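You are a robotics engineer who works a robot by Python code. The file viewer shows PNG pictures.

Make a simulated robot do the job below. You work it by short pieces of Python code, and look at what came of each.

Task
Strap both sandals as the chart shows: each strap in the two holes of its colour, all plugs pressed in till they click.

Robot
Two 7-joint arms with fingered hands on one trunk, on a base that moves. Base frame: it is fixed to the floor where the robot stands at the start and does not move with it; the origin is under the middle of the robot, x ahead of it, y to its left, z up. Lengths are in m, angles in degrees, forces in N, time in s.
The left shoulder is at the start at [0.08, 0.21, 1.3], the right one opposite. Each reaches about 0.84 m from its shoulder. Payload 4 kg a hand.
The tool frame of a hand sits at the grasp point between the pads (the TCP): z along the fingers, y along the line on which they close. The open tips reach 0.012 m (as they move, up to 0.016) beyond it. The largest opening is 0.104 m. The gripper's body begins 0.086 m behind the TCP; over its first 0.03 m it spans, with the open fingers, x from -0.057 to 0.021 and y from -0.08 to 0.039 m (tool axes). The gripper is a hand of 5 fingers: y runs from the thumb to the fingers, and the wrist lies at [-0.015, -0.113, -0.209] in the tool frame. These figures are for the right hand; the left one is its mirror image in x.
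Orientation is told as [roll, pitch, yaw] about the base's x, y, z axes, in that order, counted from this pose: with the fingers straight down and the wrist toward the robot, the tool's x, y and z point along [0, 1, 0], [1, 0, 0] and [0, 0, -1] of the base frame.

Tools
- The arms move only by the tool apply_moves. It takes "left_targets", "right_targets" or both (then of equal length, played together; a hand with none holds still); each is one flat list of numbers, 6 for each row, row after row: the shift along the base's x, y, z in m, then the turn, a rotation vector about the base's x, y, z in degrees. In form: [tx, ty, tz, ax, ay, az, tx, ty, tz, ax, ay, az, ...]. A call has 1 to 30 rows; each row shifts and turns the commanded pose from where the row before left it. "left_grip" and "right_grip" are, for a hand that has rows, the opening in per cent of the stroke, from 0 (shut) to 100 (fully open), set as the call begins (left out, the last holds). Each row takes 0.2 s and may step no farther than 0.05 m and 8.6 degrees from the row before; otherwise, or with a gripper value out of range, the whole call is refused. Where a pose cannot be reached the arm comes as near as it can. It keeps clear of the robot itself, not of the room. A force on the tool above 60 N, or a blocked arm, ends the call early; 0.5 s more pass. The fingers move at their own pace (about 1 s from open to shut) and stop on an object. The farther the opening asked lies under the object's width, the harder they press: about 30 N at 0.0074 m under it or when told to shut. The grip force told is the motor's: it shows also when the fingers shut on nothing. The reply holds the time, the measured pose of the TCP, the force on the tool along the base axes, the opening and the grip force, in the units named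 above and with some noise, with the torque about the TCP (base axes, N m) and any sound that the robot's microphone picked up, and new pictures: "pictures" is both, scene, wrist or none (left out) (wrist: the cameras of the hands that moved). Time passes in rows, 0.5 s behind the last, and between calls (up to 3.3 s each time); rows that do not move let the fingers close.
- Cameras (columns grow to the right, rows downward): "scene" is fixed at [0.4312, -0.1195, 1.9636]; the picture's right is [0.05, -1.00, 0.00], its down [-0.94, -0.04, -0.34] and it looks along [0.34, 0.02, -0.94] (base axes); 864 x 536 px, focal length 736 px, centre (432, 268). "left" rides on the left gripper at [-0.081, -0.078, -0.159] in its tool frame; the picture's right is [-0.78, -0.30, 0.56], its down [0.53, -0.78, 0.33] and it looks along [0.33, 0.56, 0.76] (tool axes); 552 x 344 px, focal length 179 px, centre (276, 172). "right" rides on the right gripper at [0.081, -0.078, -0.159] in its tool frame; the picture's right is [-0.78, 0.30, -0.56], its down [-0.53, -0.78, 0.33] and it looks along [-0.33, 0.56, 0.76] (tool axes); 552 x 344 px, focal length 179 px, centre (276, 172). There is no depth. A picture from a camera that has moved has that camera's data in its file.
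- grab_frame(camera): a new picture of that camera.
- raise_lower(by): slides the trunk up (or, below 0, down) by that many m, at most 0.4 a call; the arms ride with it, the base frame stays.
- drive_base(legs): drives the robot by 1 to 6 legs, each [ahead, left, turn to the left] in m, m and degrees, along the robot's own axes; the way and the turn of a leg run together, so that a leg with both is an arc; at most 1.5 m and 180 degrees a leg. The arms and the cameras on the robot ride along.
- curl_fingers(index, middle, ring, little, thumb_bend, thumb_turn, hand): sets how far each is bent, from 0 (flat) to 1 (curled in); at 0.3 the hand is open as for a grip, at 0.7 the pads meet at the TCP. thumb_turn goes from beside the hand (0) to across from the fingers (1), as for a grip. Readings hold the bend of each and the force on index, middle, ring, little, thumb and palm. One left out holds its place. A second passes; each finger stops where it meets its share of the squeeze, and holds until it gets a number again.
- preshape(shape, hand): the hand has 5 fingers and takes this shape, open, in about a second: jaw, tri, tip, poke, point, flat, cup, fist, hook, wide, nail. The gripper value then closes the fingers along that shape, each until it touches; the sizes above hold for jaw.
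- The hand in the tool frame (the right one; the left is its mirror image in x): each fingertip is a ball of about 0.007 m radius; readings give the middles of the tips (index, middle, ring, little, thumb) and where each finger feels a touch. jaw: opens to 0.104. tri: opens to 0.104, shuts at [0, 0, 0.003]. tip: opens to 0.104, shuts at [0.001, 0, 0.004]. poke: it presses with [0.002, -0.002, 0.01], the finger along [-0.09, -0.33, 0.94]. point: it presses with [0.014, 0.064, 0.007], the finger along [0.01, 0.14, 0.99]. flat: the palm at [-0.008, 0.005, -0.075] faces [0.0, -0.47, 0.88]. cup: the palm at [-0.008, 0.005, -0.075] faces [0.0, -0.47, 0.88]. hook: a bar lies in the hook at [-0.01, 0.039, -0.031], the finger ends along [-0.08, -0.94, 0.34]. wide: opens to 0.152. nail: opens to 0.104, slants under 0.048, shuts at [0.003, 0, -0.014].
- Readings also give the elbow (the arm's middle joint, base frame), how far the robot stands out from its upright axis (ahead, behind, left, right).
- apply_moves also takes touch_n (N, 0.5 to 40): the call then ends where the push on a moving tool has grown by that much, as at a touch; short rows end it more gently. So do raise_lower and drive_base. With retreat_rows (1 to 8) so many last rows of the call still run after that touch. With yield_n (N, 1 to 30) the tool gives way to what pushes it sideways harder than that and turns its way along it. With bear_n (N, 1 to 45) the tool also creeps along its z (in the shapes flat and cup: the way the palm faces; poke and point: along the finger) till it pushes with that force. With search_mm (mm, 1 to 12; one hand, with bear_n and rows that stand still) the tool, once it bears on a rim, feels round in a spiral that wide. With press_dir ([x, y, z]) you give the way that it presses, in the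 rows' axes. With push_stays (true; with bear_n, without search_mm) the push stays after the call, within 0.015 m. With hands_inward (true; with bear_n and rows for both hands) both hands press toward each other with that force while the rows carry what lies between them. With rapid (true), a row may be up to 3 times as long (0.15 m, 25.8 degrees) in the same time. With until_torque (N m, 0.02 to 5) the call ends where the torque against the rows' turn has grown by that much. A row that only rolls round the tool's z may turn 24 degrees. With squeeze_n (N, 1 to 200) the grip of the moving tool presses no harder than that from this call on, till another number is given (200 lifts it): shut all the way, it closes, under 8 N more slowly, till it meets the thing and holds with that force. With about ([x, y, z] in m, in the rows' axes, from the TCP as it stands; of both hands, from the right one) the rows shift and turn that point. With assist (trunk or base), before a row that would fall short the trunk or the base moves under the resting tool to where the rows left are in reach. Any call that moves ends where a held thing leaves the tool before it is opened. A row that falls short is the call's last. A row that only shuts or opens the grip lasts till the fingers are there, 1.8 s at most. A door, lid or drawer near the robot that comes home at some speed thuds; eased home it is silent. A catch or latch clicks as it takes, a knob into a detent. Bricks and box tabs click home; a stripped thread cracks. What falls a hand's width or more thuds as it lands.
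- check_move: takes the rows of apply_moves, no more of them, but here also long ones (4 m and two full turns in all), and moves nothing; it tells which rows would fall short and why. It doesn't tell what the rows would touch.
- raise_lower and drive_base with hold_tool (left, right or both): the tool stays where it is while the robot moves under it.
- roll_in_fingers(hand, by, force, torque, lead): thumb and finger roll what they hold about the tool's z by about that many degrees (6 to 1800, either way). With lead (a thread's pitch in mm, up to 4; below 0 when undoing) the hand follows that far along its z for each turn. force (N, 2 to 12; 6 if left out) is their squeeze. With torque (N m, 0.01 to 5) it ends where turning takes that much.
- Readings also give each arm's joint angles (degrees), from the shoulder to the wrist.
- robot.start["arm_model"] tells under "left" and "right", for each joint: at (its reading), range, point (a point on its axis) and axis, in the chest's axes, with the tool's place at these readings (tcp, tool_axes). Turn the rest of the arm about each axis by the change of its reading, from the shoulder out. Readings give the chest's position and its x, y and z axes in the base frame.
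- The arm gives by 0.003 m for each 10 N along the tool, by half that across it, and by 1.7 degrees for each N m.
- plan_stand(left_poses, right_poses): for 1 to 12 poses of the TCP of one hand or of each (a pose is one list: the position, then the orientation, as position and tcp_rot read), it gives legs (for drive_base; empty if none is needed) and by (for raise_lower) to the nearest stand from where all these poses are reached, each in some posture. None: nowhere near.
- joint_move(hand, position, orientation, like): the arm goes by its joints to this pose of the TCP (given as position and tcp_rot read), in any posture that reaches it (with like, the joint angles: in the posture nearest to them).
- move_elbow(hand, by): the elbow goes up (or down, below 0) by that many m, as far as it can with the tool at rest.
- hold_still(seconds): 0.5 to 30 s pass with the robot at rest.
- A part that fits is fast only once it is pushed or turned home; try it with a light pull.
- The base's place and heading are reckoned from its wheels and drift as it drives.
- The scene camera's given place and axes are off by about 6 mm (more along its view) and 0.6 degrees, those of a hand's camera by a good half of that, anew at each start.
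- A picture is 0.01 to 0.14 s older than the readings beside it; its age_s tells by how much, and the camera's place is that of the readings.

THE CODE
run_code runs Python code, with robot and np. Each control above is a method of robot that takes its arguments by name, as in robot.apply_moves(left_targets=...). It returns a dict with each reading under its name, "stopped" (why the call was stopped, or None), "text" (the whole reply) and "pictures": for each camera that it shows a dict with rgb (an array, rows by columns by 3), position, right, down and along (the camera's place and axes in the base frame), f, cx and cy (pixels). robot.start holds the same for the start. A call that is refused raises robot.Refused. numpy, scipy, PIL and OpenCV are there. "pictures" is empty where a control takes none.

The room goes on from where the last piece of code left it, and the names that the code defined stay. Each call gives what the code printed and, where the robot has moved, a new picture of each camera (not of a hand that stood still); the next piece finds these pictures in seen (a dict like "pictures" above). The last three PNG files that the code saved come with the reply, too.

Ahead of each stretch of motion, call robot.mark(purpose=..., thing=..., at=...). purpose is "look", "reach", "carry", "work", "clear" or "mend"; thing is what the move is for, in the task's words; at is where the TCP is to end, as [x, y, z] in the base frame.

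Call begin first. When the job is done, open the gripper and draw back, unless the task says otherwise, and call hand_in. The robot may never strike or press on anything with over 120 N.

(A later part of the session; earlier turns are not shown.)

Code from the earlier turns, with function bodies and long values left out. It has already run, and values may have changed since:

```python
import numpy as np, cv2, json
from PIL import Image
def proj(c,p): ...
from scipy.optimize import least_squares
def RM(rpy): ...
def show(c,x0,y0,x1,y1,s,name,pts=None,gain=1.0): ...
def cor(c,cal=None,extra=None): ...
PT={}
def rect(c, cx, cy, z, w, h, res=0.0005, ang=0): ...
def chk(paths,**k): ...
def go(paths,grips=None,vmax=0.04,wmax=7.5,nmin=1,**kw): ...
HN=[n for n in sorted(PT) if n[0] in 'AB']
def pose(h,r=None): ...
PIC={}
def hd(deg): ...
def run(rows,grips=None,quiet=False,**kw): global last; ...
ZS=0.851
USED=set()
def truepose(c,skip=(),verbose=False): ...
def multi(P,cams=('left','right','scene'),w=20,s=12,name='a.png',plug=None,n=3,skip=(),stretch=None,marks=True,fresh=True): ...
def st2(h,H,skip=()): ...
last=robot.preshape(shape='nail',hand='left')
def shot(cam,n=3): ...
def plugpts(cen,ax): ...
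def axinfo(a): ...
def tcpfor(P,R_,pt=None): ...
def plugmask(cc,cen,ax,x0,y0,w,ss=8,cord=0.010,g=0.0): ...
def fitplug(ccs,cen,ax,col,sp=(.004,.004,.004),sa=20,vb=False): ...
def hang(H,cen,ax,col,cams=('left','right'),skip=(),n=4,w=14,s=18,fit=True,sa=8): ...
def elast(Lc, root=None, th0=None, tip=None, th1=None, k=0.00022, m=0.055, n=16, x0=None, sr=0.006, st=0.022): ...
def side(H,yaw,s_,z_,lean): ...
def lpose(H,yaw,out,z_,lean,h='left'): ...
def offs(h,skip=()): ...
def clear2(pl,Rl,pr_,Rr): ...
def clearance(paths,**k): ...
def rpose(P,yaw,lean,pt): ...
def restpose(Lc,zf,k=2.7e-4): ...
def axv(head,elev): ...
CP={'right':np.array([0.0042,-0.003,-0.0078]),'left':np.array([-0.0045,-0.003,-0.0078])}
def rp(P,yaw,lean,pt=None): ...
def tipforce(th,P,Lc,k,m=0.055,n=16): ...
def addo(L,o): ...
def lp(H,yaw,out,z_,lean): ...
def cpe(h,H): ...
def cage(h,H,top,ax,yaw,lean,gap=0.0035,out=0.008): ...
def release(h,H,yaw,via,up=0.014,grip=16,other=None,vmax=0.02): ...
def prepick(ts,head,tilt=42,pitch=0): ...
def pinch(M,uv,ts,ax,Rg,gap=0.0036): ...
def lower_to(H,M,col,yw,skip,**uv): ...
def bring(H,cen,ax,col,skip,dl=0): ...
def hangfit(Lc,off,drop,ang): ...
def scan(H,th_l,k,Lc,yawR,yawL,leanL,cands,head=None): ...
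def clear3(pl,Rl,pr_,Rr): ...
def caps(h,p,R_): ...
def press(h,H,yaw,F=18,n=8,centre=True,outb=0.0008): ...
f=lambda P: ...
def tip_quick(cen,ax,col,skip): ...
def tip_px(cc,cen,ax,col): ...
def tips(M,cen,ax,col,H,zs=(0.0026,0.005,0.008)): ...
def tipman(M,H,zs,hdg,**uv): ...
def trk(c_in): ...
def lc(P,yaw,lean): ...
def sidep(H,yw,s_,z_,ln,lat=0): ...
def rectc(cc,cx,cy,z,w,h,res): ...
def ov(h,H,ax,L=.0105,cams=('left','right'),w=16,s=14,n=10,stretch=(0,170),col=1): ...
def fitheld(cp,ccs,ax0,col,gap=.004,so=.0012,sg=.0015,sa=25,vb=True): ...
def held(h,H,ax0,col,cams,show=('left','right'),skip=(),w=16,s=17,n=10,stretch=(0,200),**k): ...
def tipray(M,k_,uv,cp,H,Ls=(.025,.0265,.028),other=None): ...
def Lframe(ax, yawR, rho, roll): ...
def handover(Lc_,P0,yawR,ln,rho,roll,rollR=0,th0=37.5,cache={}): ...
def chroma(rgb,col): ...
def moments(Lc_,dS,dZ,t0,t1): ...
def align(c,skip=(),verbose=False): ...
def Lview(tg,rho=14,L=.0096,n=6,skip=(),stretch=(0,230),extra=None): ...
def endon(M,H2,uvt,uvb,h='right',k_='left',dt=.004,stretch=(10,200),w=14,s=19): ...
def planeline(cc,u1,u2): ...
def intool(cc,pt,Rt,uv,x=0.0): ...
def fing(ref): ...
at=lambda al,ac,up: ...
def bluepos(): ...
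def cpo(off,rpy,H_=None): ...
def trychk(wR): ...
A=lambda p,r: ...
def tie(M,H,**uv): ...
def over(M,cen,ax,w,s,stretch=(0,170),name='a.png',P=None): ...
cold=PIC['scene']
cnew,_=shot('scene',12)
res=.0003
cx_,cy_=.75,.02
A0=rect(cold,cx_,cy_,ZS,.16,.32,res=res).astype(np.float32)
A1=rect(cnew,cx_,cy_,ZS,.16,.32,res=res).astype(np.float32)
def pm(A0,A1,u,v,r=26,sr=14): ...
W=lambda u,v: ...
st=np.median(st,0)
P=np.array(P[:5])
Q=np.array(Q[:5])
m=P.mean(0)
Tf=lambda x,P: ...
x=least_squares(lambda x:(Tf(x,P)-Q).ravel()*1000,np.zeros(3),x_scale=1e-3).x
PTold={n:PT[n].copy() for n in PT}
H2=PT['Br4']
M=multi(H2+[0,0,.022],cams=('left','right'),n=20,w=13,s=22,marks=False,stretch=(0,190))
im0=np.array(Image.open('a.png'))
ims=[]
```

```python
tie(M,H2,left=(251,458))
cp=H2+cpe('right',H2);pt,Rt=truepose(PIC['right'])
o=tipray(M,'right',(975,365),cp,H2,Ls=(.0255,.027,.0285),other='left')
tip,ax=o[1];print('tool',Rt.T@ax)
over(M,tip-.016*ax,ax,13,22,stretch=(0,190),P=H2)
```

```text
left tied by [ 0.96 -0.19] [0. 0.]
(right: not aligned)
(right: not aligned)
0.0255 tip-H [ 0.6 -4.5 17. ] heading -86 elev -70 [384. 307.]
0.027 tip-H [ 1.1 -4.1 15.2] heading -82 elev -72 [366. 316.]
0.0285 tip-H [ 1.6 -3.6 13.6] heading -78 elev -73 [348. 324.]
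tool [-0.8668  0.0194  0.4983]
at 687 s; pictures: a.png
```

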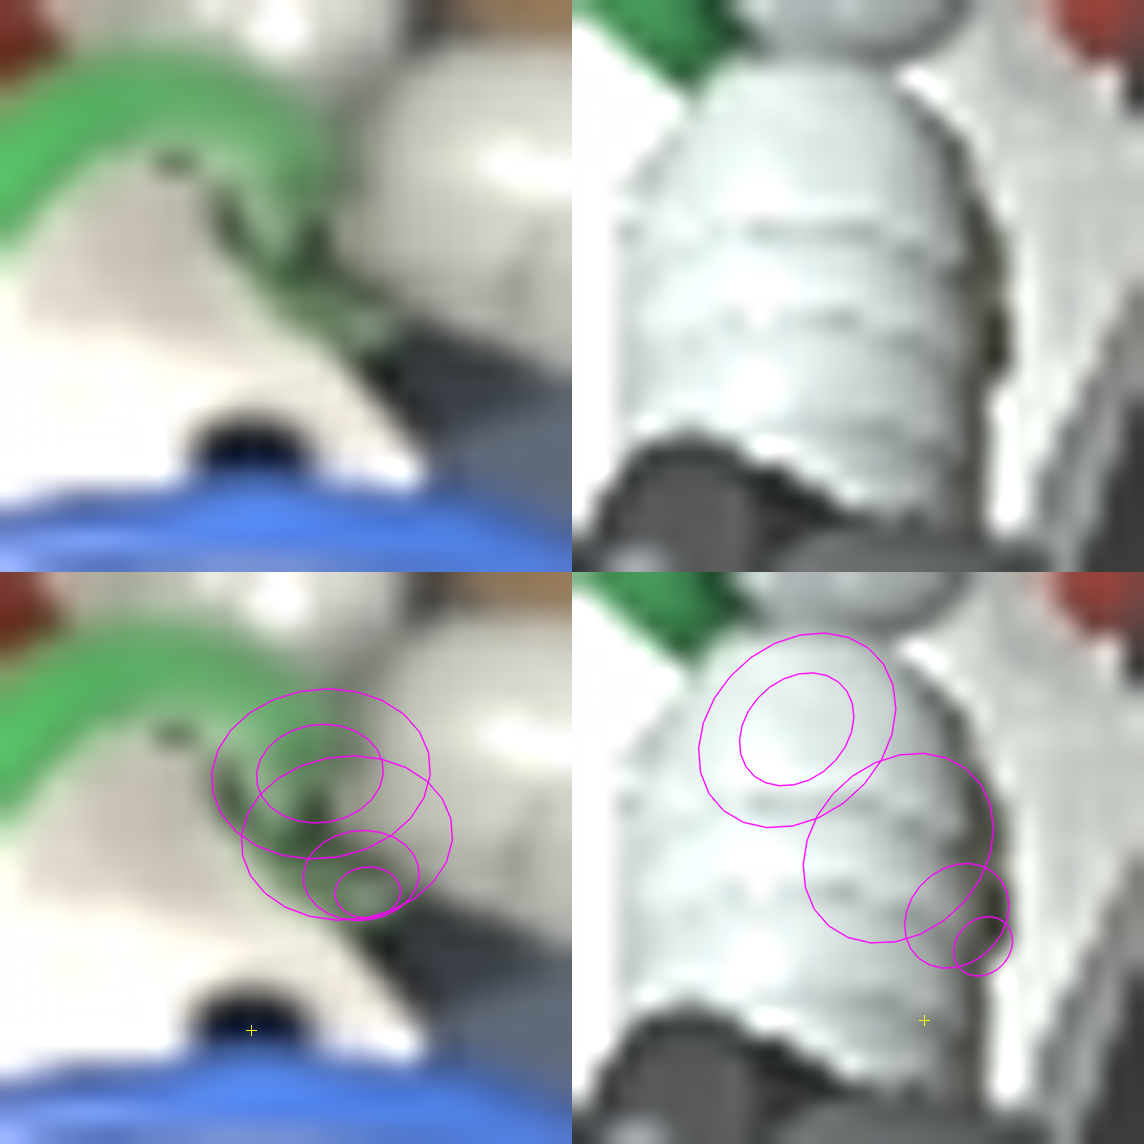

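```python
tip=H2+np.array([.0008,-.0043,.015]);tip_tool=Rt.T@(tip-pt);a_tool=Rt.T@ax
d=H2+[0,.0005,.0035]-tip;p,Rc=pose('right');print(d*1000)
robot.mark(purpose='carry',thing='green strap second plug to right sole hole (row 4, right)',at=(p+d).tolist())
go({'right':[(p+d,Rc)]},vmax=.005,touch_n=2.5)
ML=M['left']
def look2(P,w=13,s=22,n=16,stretch=(0,190)):
    M=multi(P,cams=('left','right'),n=n,w=w,s=s,marks=False,stretch=stretch)
    print('left moved',((M['left']['position']-ML['position'])*1000).round(1))
    q=dict(ML);q.update(rgb=M['left']['rgb'],crop=M['left']['crop'],off=0);M['left']=q;return M
M=look2(H2+[0,0,.014])
pt,Rt=truepose(PIC['right']);tip=pt+Rt@tip_tool;ax=Rt@a_tool;print('tip-H2',(tip-H2)*1000,'cp',cpe('right',H2)*1000)
over(M,tip-.016*ax,ax,13,22,stretch=(0,190),P=H2)
```

```text
[ -0.8   4.8 -11.5]
t688.4 right [ 0.7675 -0.0081  0.8722] [41.9  2.9 13.9] F [0.4, -0.3, 1.7] w 0.0003 gf 2.9 tips [3.8, 5.1, -12.1] [1.6, -8.6, -13.7] ff [0.1, 0.0, 0.0, 0.0, 0.6, 0.1] touch [None, None, None, None, [-2.2, -6.1, -7.2]]
(left: not aligned)
(right: not aligned)
left moved [0.8 0.4 0.4]
(right: not aligned)
(right: not aligned)
tip-H2 [-0.2544  1.3948  4.058 ] cp [-0.6065 10.1598 29.8983]
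at 688 s; pictures: scene, right, a.png
```

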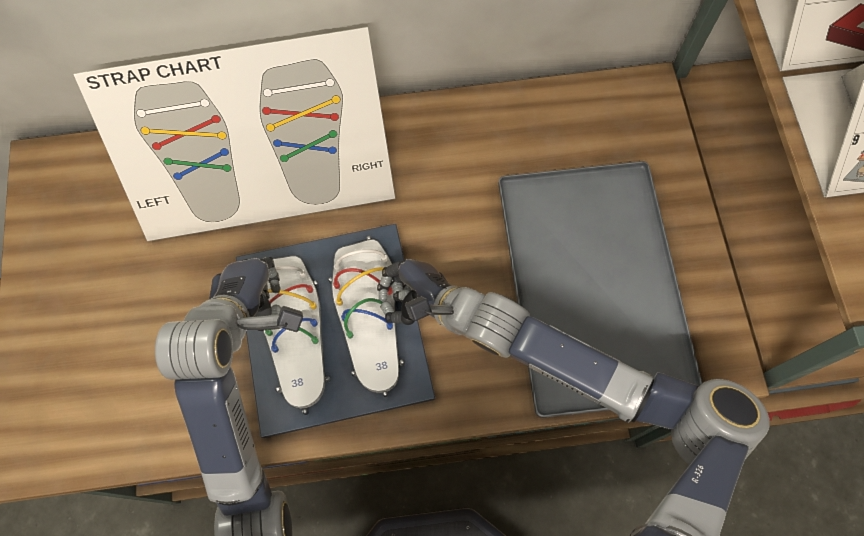

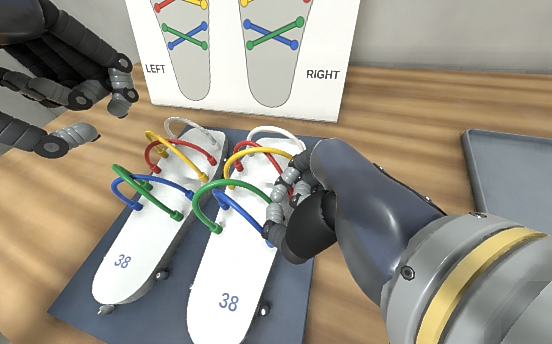

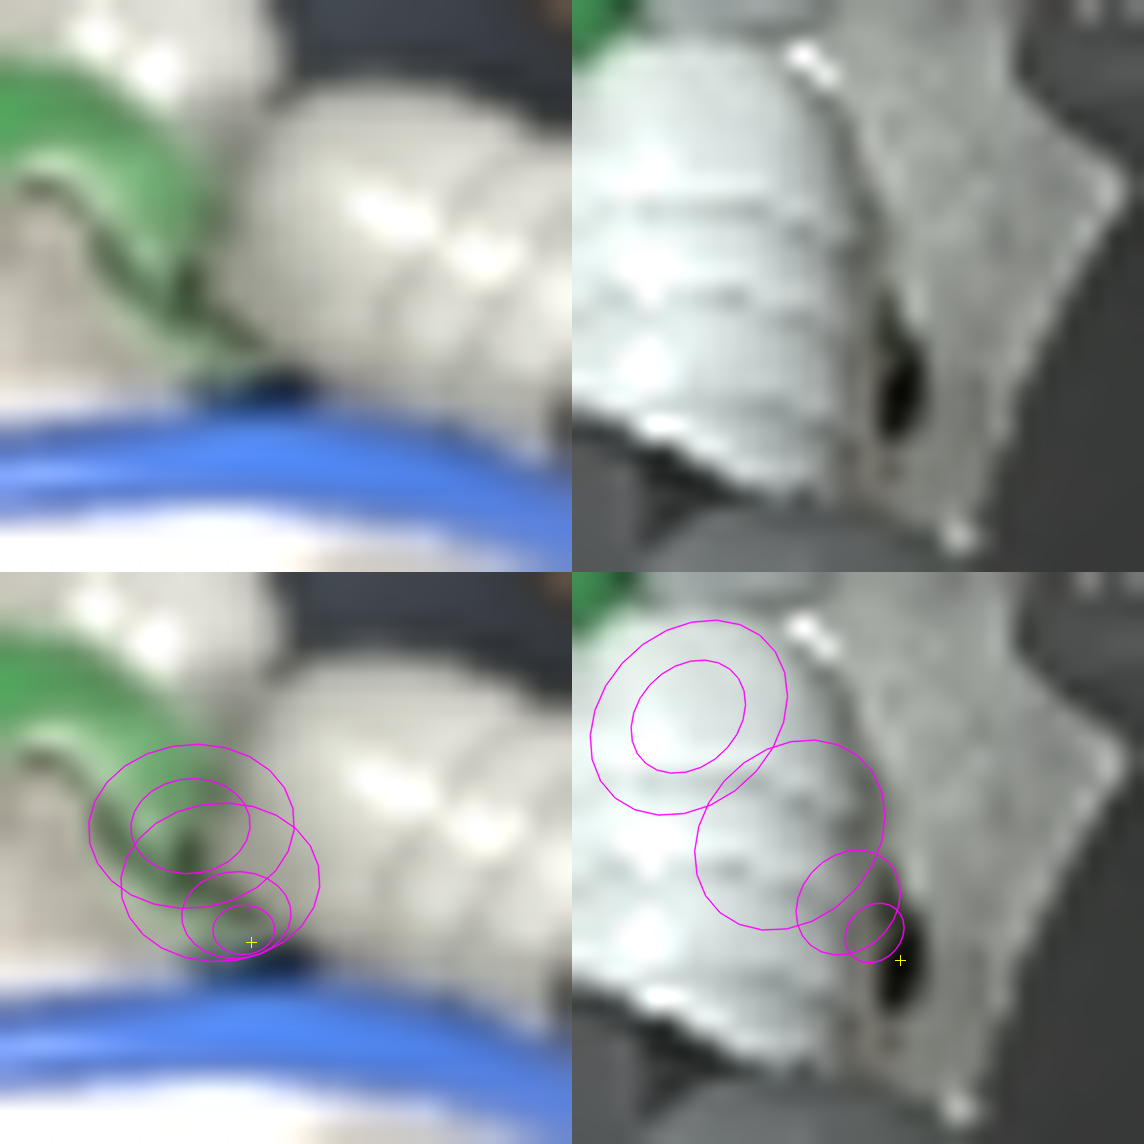

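```python
robot.mark(purpose='work',thing='green strap plug into right sole hole (row 4, right)',at=(pose('right')[0]+[0,-.001,-.005]).tolist())
run({'right':[[0.0001,-.0002,-.0013,0,0,0]]*4},touch_n=3)
M=look2(H2+[0,0,.012])
pt,Rt=truepose(PIC['right']);tip=pt+Rt@tip_tool;ax=Rt@a_tool;print('tip-H2',(tip-H2)*1000,'cp',cpe('right',H2)*1000)
over(M,tip-.016*ax,ax,13,22,stretch=(0,190),P=H2)
show(M['left'],300,90,500,230,5,'b.png')
```

```text
t690.1 right [ 0.768  -0.0088  0.8703] [41.8  2.9 13.8] F [0.3, 0.1, 1.3] w 0.0003 gf 3.8 tips [3.8, 5.1, -12.1] [0.9, -9.5, -15.0] ff [0.0, 0.1, 0.0, 0.0, 0.8, 0.0] touch [None, None, None, None, [-1.8, -5.8, -7.0]]
   >> stopped in row 4 (right hand): the force on the tool changed by as much as was asked; the commanded pose now l {}
(left: not aligned)
(right: not aligned)
left moved [0.9 0.3 0.4]
(right: not aligned)
(right: not aligned)
tip-H2 [0.2411 0.6713 2.2055] cp [-0.5537  9.3766 28.0523]
at 690 s; pictures: scene, a.png, b.png
```

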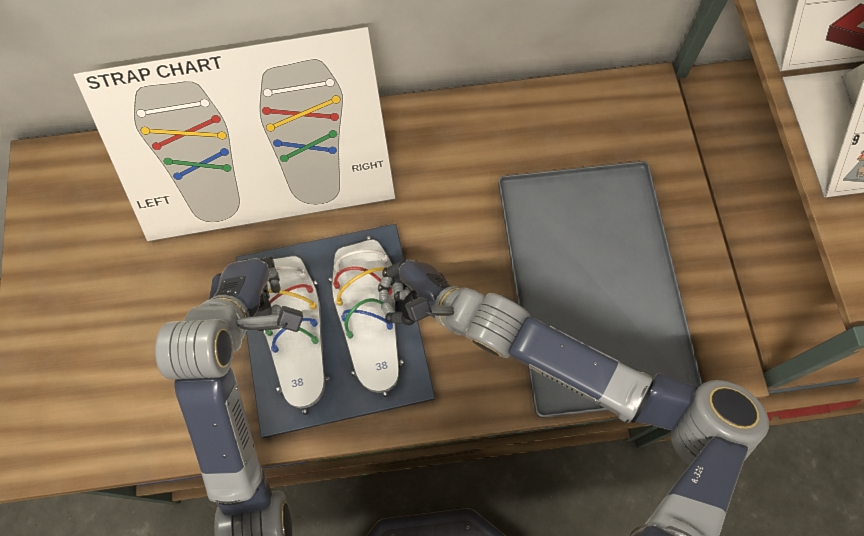

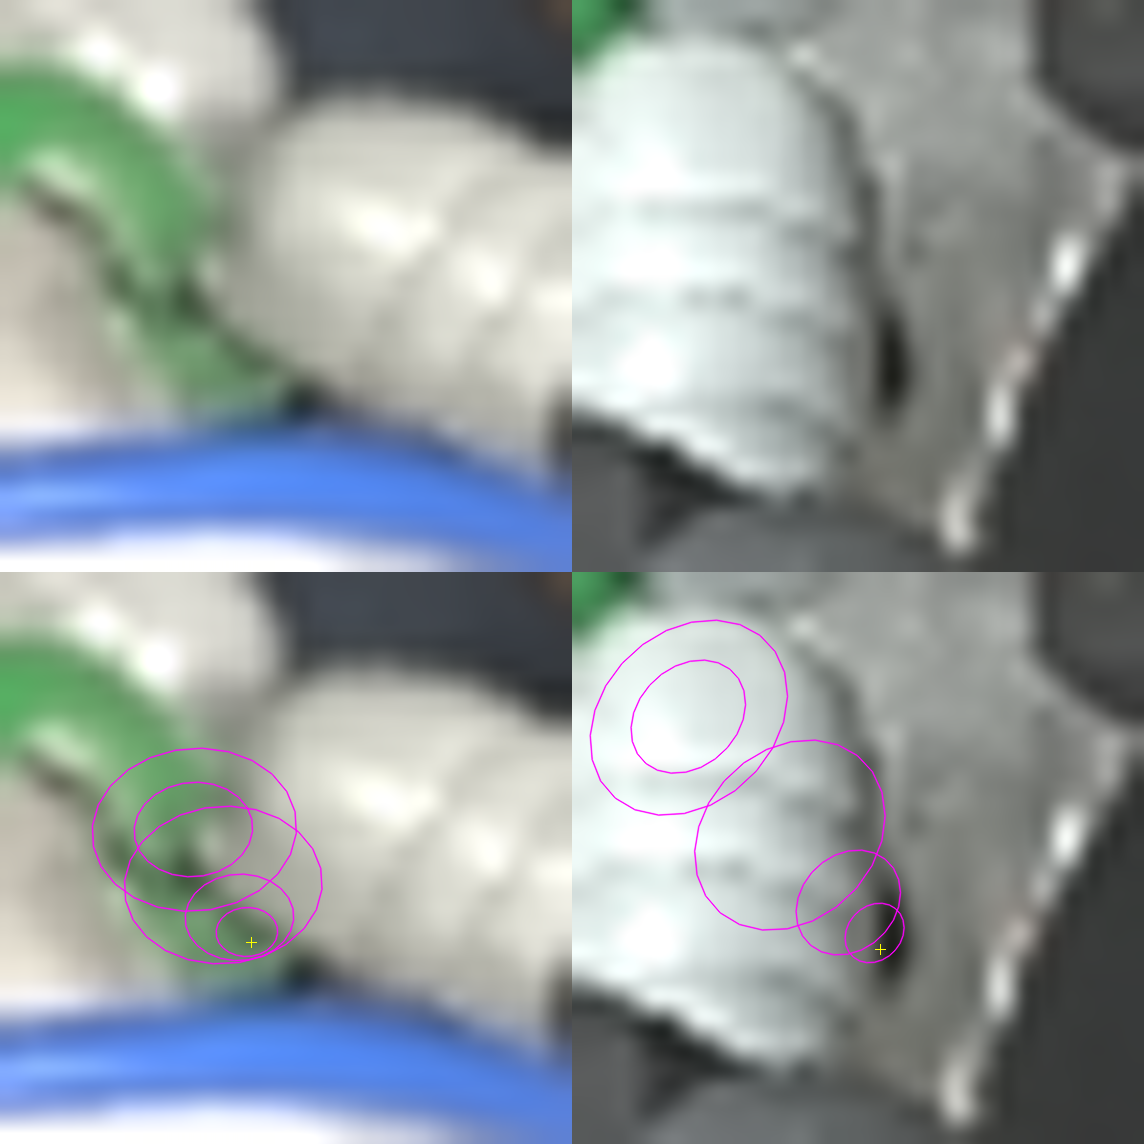

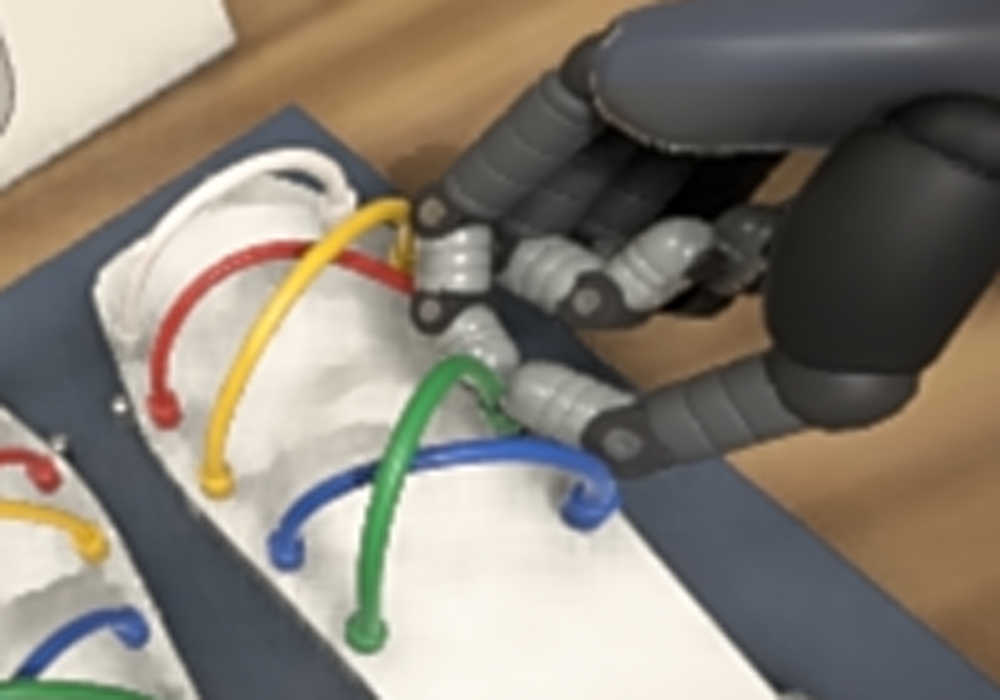

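```python
wp=[cpo([.1,7.5,26.2],[42,3,13]),cpo([.2,3.5,26],[38,2.5,11]),cpo([0,.8,25.8],[26,1.5,8]),cpo([-.3,-1.2,25.6],[12,0,5])]
chk({'right':wp},vmax=.006,wmax=5)
robot.mark(purpose='work',thing='green strap plug into right sole hole (row 4, right)',at=wp[-1][0].tolist())
go({'right':wp},vmax=.006,wmax=5)
print('cp',cpe('right',H2)*1000)
M=look2(H2+[0,0,.012],w=14,s=19)
over(M,H2+[0,0,.0135],np.array([0,0,-1.]),14,19,stretch=(0,190),P=H2)
show(M['left'],300,90,500,230,5,'b.png')
```

```text
right 8 rows; model err 0.0 q end [ 20.  57. -80.  89.  25. -75.  75.] elbow [ 0.6  -0.38  1.02]
every row is in reach
right fingertips at the last pose, as now bent (base frame): [[0.774, -0.023, 0.878], [0.768, -0.044, 0.916], [0.767, -0.062, 0.92], [0.766, -0.076, 0.923], [0.76, -0.027, 0.88]]
t692.1 right [ 0.7693 -0.0226  0.8684] [12.6  0.1  4.9] F [0.3, 0.2, 3.9] w 0.0003 gf 3.7 tips [4.1, 4.8, -12.4] [0.9, -9.5, -15.0] ff [0.0, 0.0, 0.1, 0.1, 0.0, 0.0] touch None
(right: not aligned)
cp [-0.5713  0.1397 25.9035]
(left: not aligned)
(right: not aligned)
left moved [0.7 0.6 0.6]
at 692 s; pictures: scene, right, a.png, b.png
```

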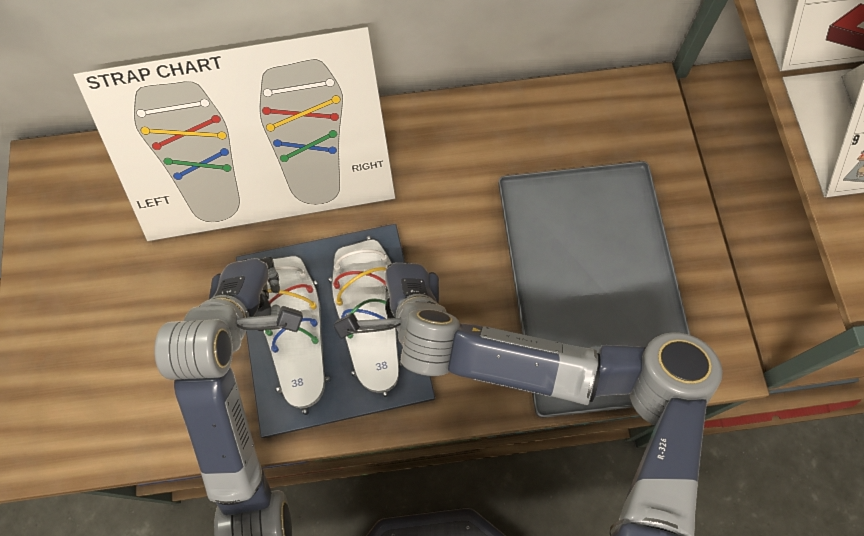

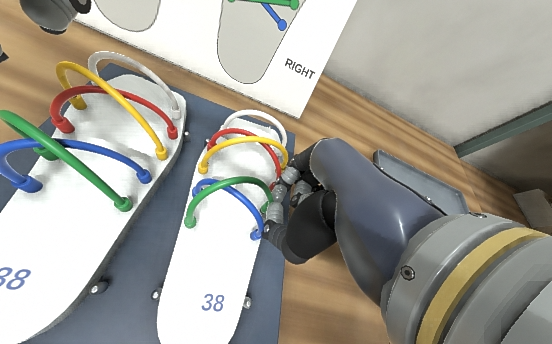

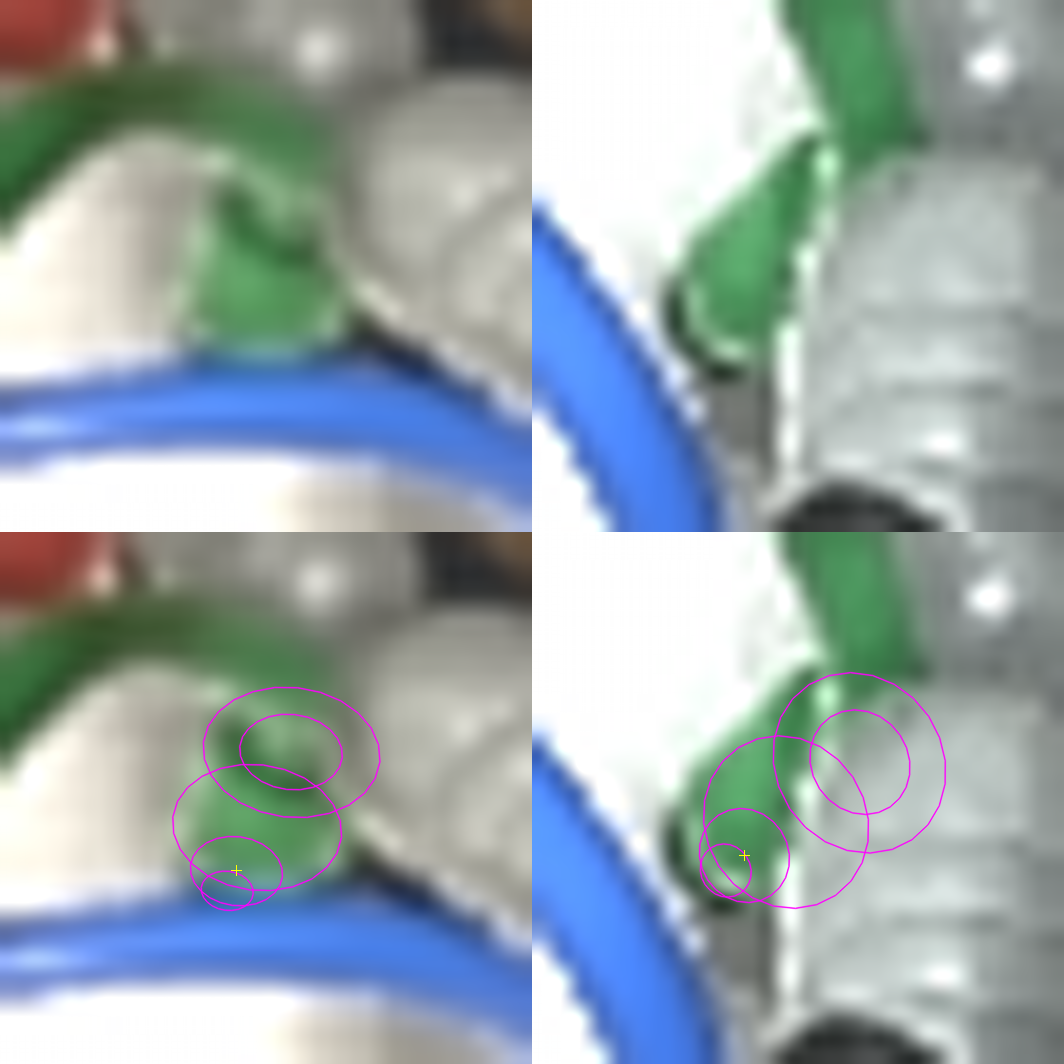

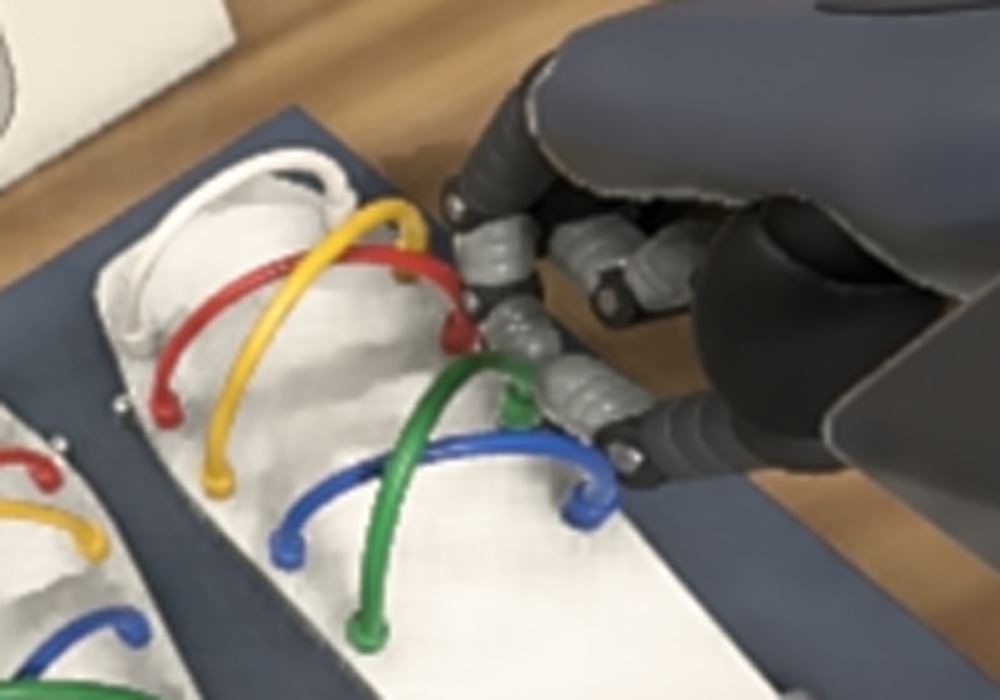

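```python
p,Rc=pose('right')
robot.mark(purpose='work',thing='green strap plug into right sole hole (row 4, right)',at=(p+[0,0,-.012]).tolist())
rv=-1.5*hd(5)
r=run({'right':[np.r_[-.0002,-.0002,0,rv]]*2+[[0]*6]*7},bear_n=22,press_dir=[0,0,-1],about=(Rc@CP['right']).tolist());print('cord point-H',(cpe('right',H2)*1000).round(1),'F',last['right_contact_force'],r.get('heard'))
M=look2(H2+[0,0,.008],w=14,s=19)
over(M,H2+[0,0,.006],np.array([0,0,-1.]),14,19,stretch=(0,190),P=H2)
show(M['left'],300,90,500,230,5,'b.png')
```

```text
t694.0 right [ 0.7712 -0.0257  0.8552] [ 9.8 -0.7  5.2] F [-0.78, -2.85, 15.33] w 0.0004 gf 3.7 tips [5.2, 3.0, -15.2] [2.5, -6.5, -18.1] ff [0.0, 0.0, 0.0, 0.0, 0.0, 0.0] touch None
   >>  {'heard': 'snap'}
(right: not aligned)
cord point-H [ 1.8 -2.5 12.6] F [-1.4, -5.1, 22.9] snap
(left: not aligned)
(right: not aligned)
left moved [-0.9 -0.2  1.7]
at 694 s; pictures: scene, right, a.png, b.png
```

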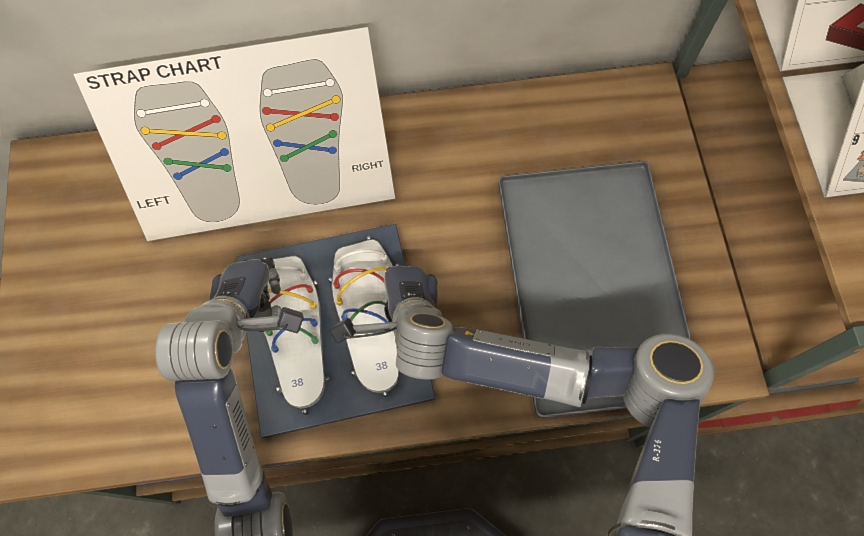

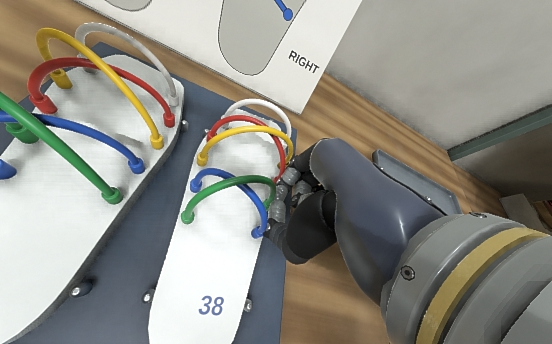

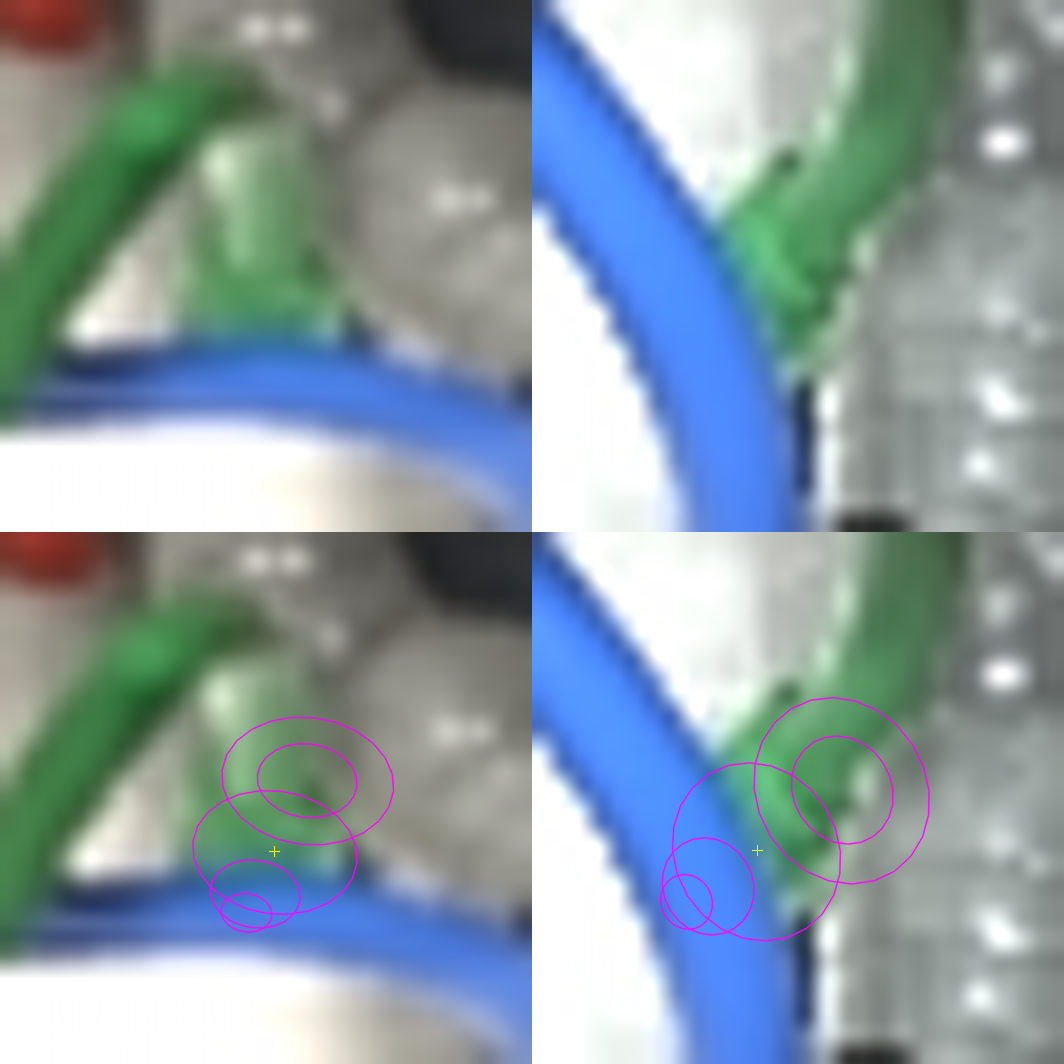

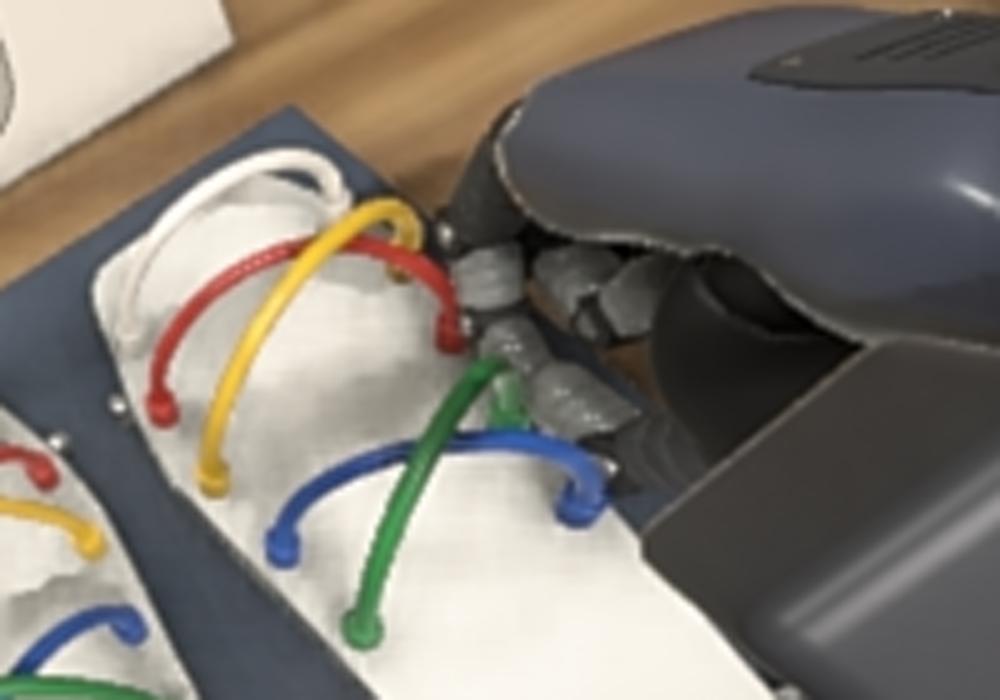

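```python
USED.add('Br4');y2=5
robot.mark(purpose='work',thing='green strap plug (ease off, light pull check)',at=(pose('right')[0]+[0,0,.005]).tolist())
run({'right':[[0,0,.0055,0,0,0]]*2+[[0,0,.001,0,0,0]]},quiet=True);print('pull: cord point-H',(cpe('right',H2)*1000).round(1),'F',last['right_contact_force'],last['right_fingertips'][0],last['right_fingertips'][4])
p,Rc=pose('right');od=hd(y2-90)
endR=(np.array([.745,-.135,.935]),RM([22,0,12]))
pl=[(p+0.005*od+[0,0,0.002],Rc),(p+0.026*od+[0,0,0.016],Rc),endR]
robot.mark(purpose='clear',thing='green strap',at=endR[0].tolist())
go({'right':pl},grips={'right':16},vmax=.025)
cR,_=shot('right',8);cL,_=shot('left',8);cS,_=shot('scene',8)
show(cL,240,90,500,300,4,'a.png');show(cR,100,90,330,300,4.5,'b.png');show(cS,235,225,435,425,5,'c.png')
```

```text
(right: not aligned)
pull: cord point-H [ 0.2 -2.7 15. ] F [-0.5, -1.6, 2.7] [0.0039, 0.0029, -0.014] [0.0021, -0.0065, -0.0167]
t697.3 right [ 0.7454 -0.1355  0.9335] [21.8 -0.3 12.2] F [0.8, 0.7, 0.6] w 0.0168 gf 0.0 tips [3.0, 16.3, -13.8] [2.3, -15.5, -15.5] ff [0.1, 0.0, 0.1, 0.0, 0.0, 0.0] touch None
at 697 s; pictures: scene, right, a.png, b.png, c.png
```

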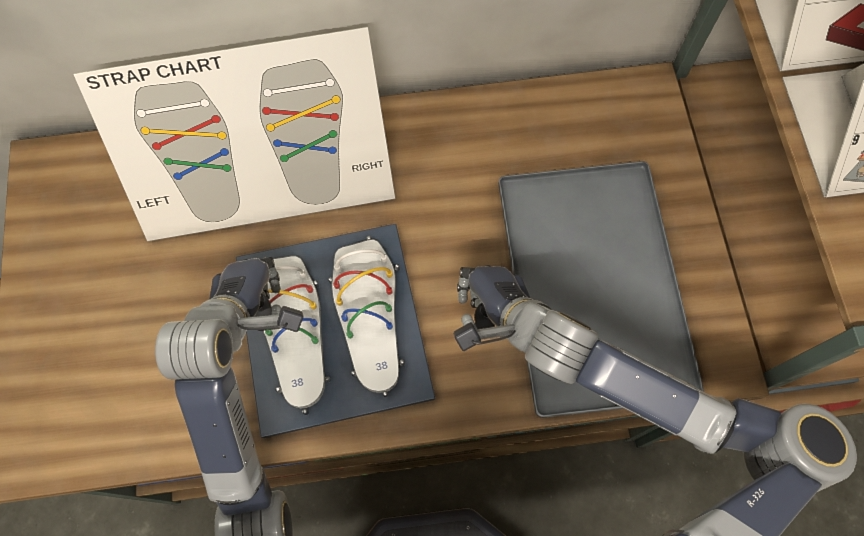

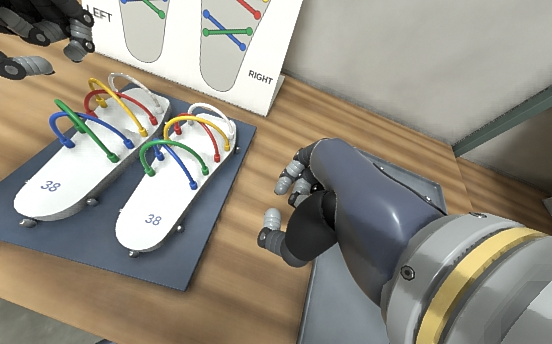

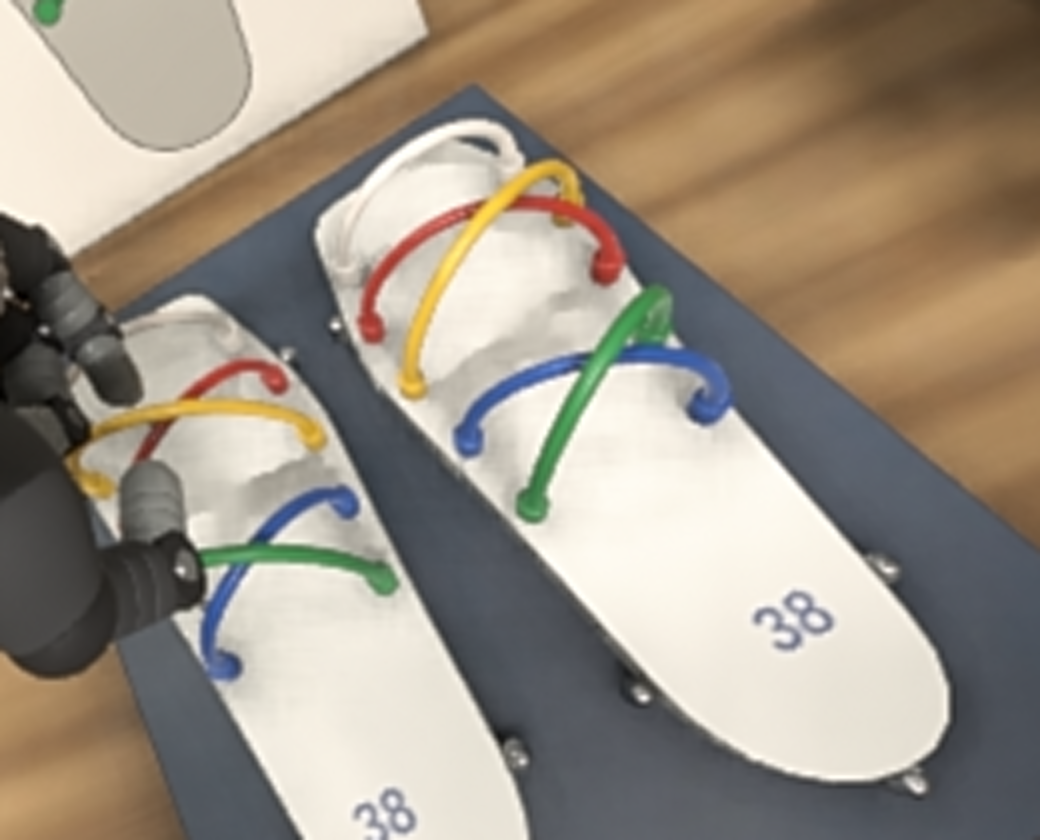

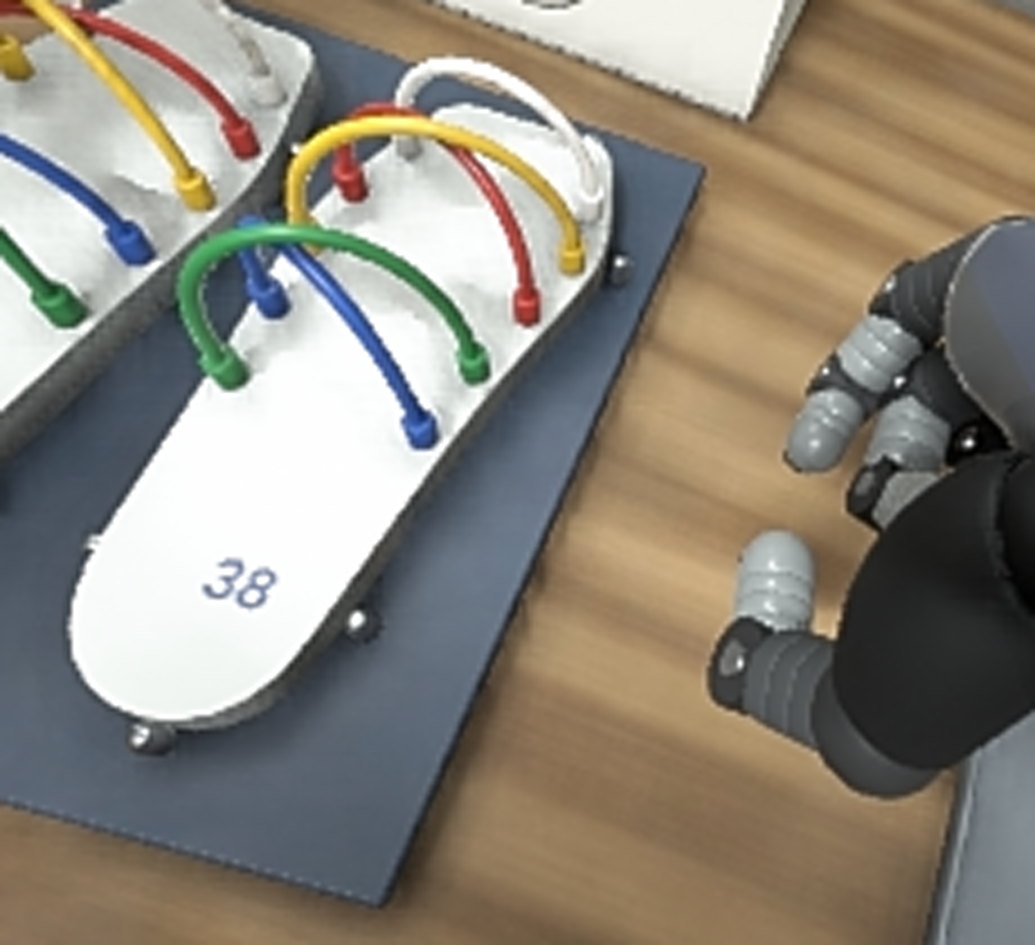

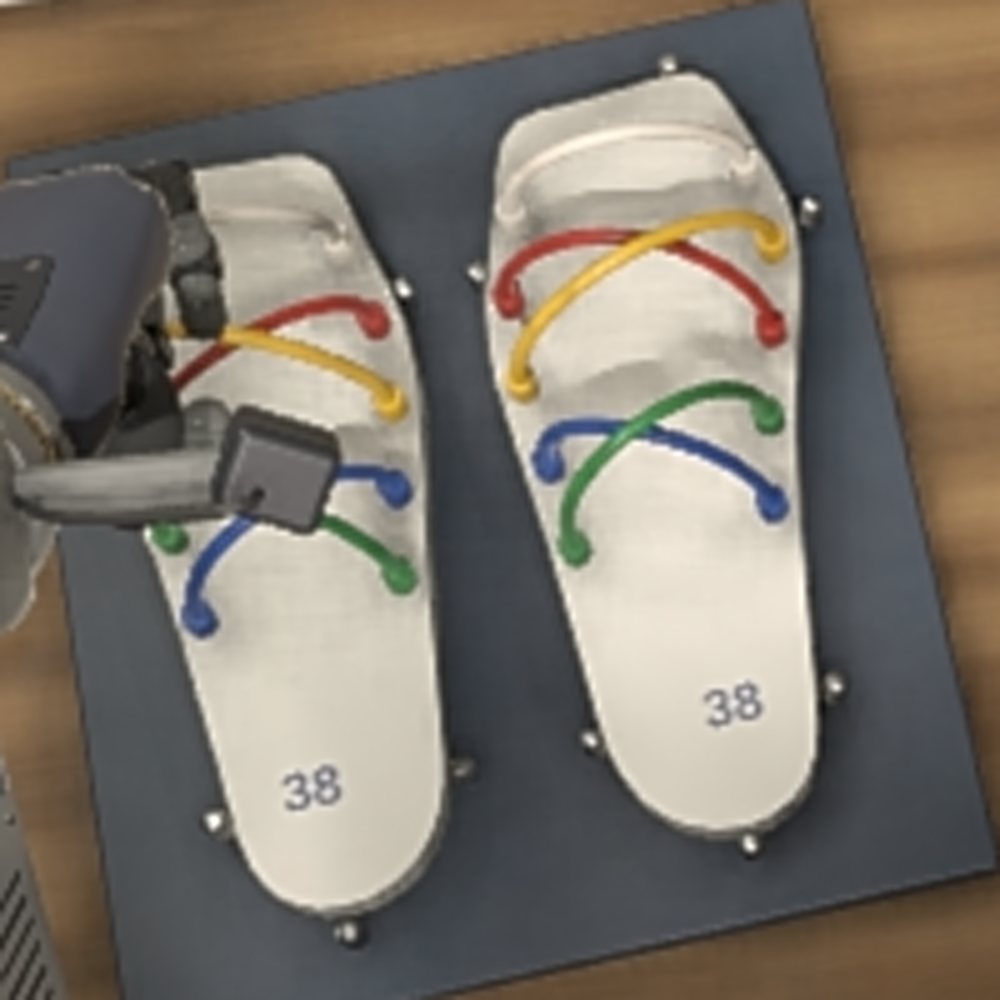

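```python
def sheet(c,names,name,w=11,s=9,gain=1.0):
    cc=cor(c);ims=[]
    for n in names:
        u=proj(cc,PT[n]+[0,0,.006]);x0,y0=int(u[0])-w,int(u[1])-w
        im=np.zeros((2*w*s,2*w*s,3),np.uint8)
        if x0>=0 and y0>=0 and x0+2*w<c['rgb'].shape[1] and y0+2*w<c['rgb'].shape[0]:
            im=np.ascontiguousarray(show(c,x0,y0,x0+2*w,y0+2*w,s,None,gain=gain))
        cv2.putText(im,n,(3,14),cv2.FONT_HERSHEY_SIMPLEX,.5,(255,0,255),1);ims.append(im)
    Image.fromarray(np.vstack([np.hstack(ims[i:i+5]) for i in range(0,len(ims),5)])).save(name)
cR,_=shot('right',16)
N=[s_+c_+str(i) for s_ in 'BA' for c_ in 'rl' for i in range(1,6)]
sheet(cR,N,'a.png',w=10,s=11)
cL,_=shot('left',16);sheet(cL,N,'b.png',w=10,s=11)
```

```text
at 697 s; pictures: a.png, b.png
```

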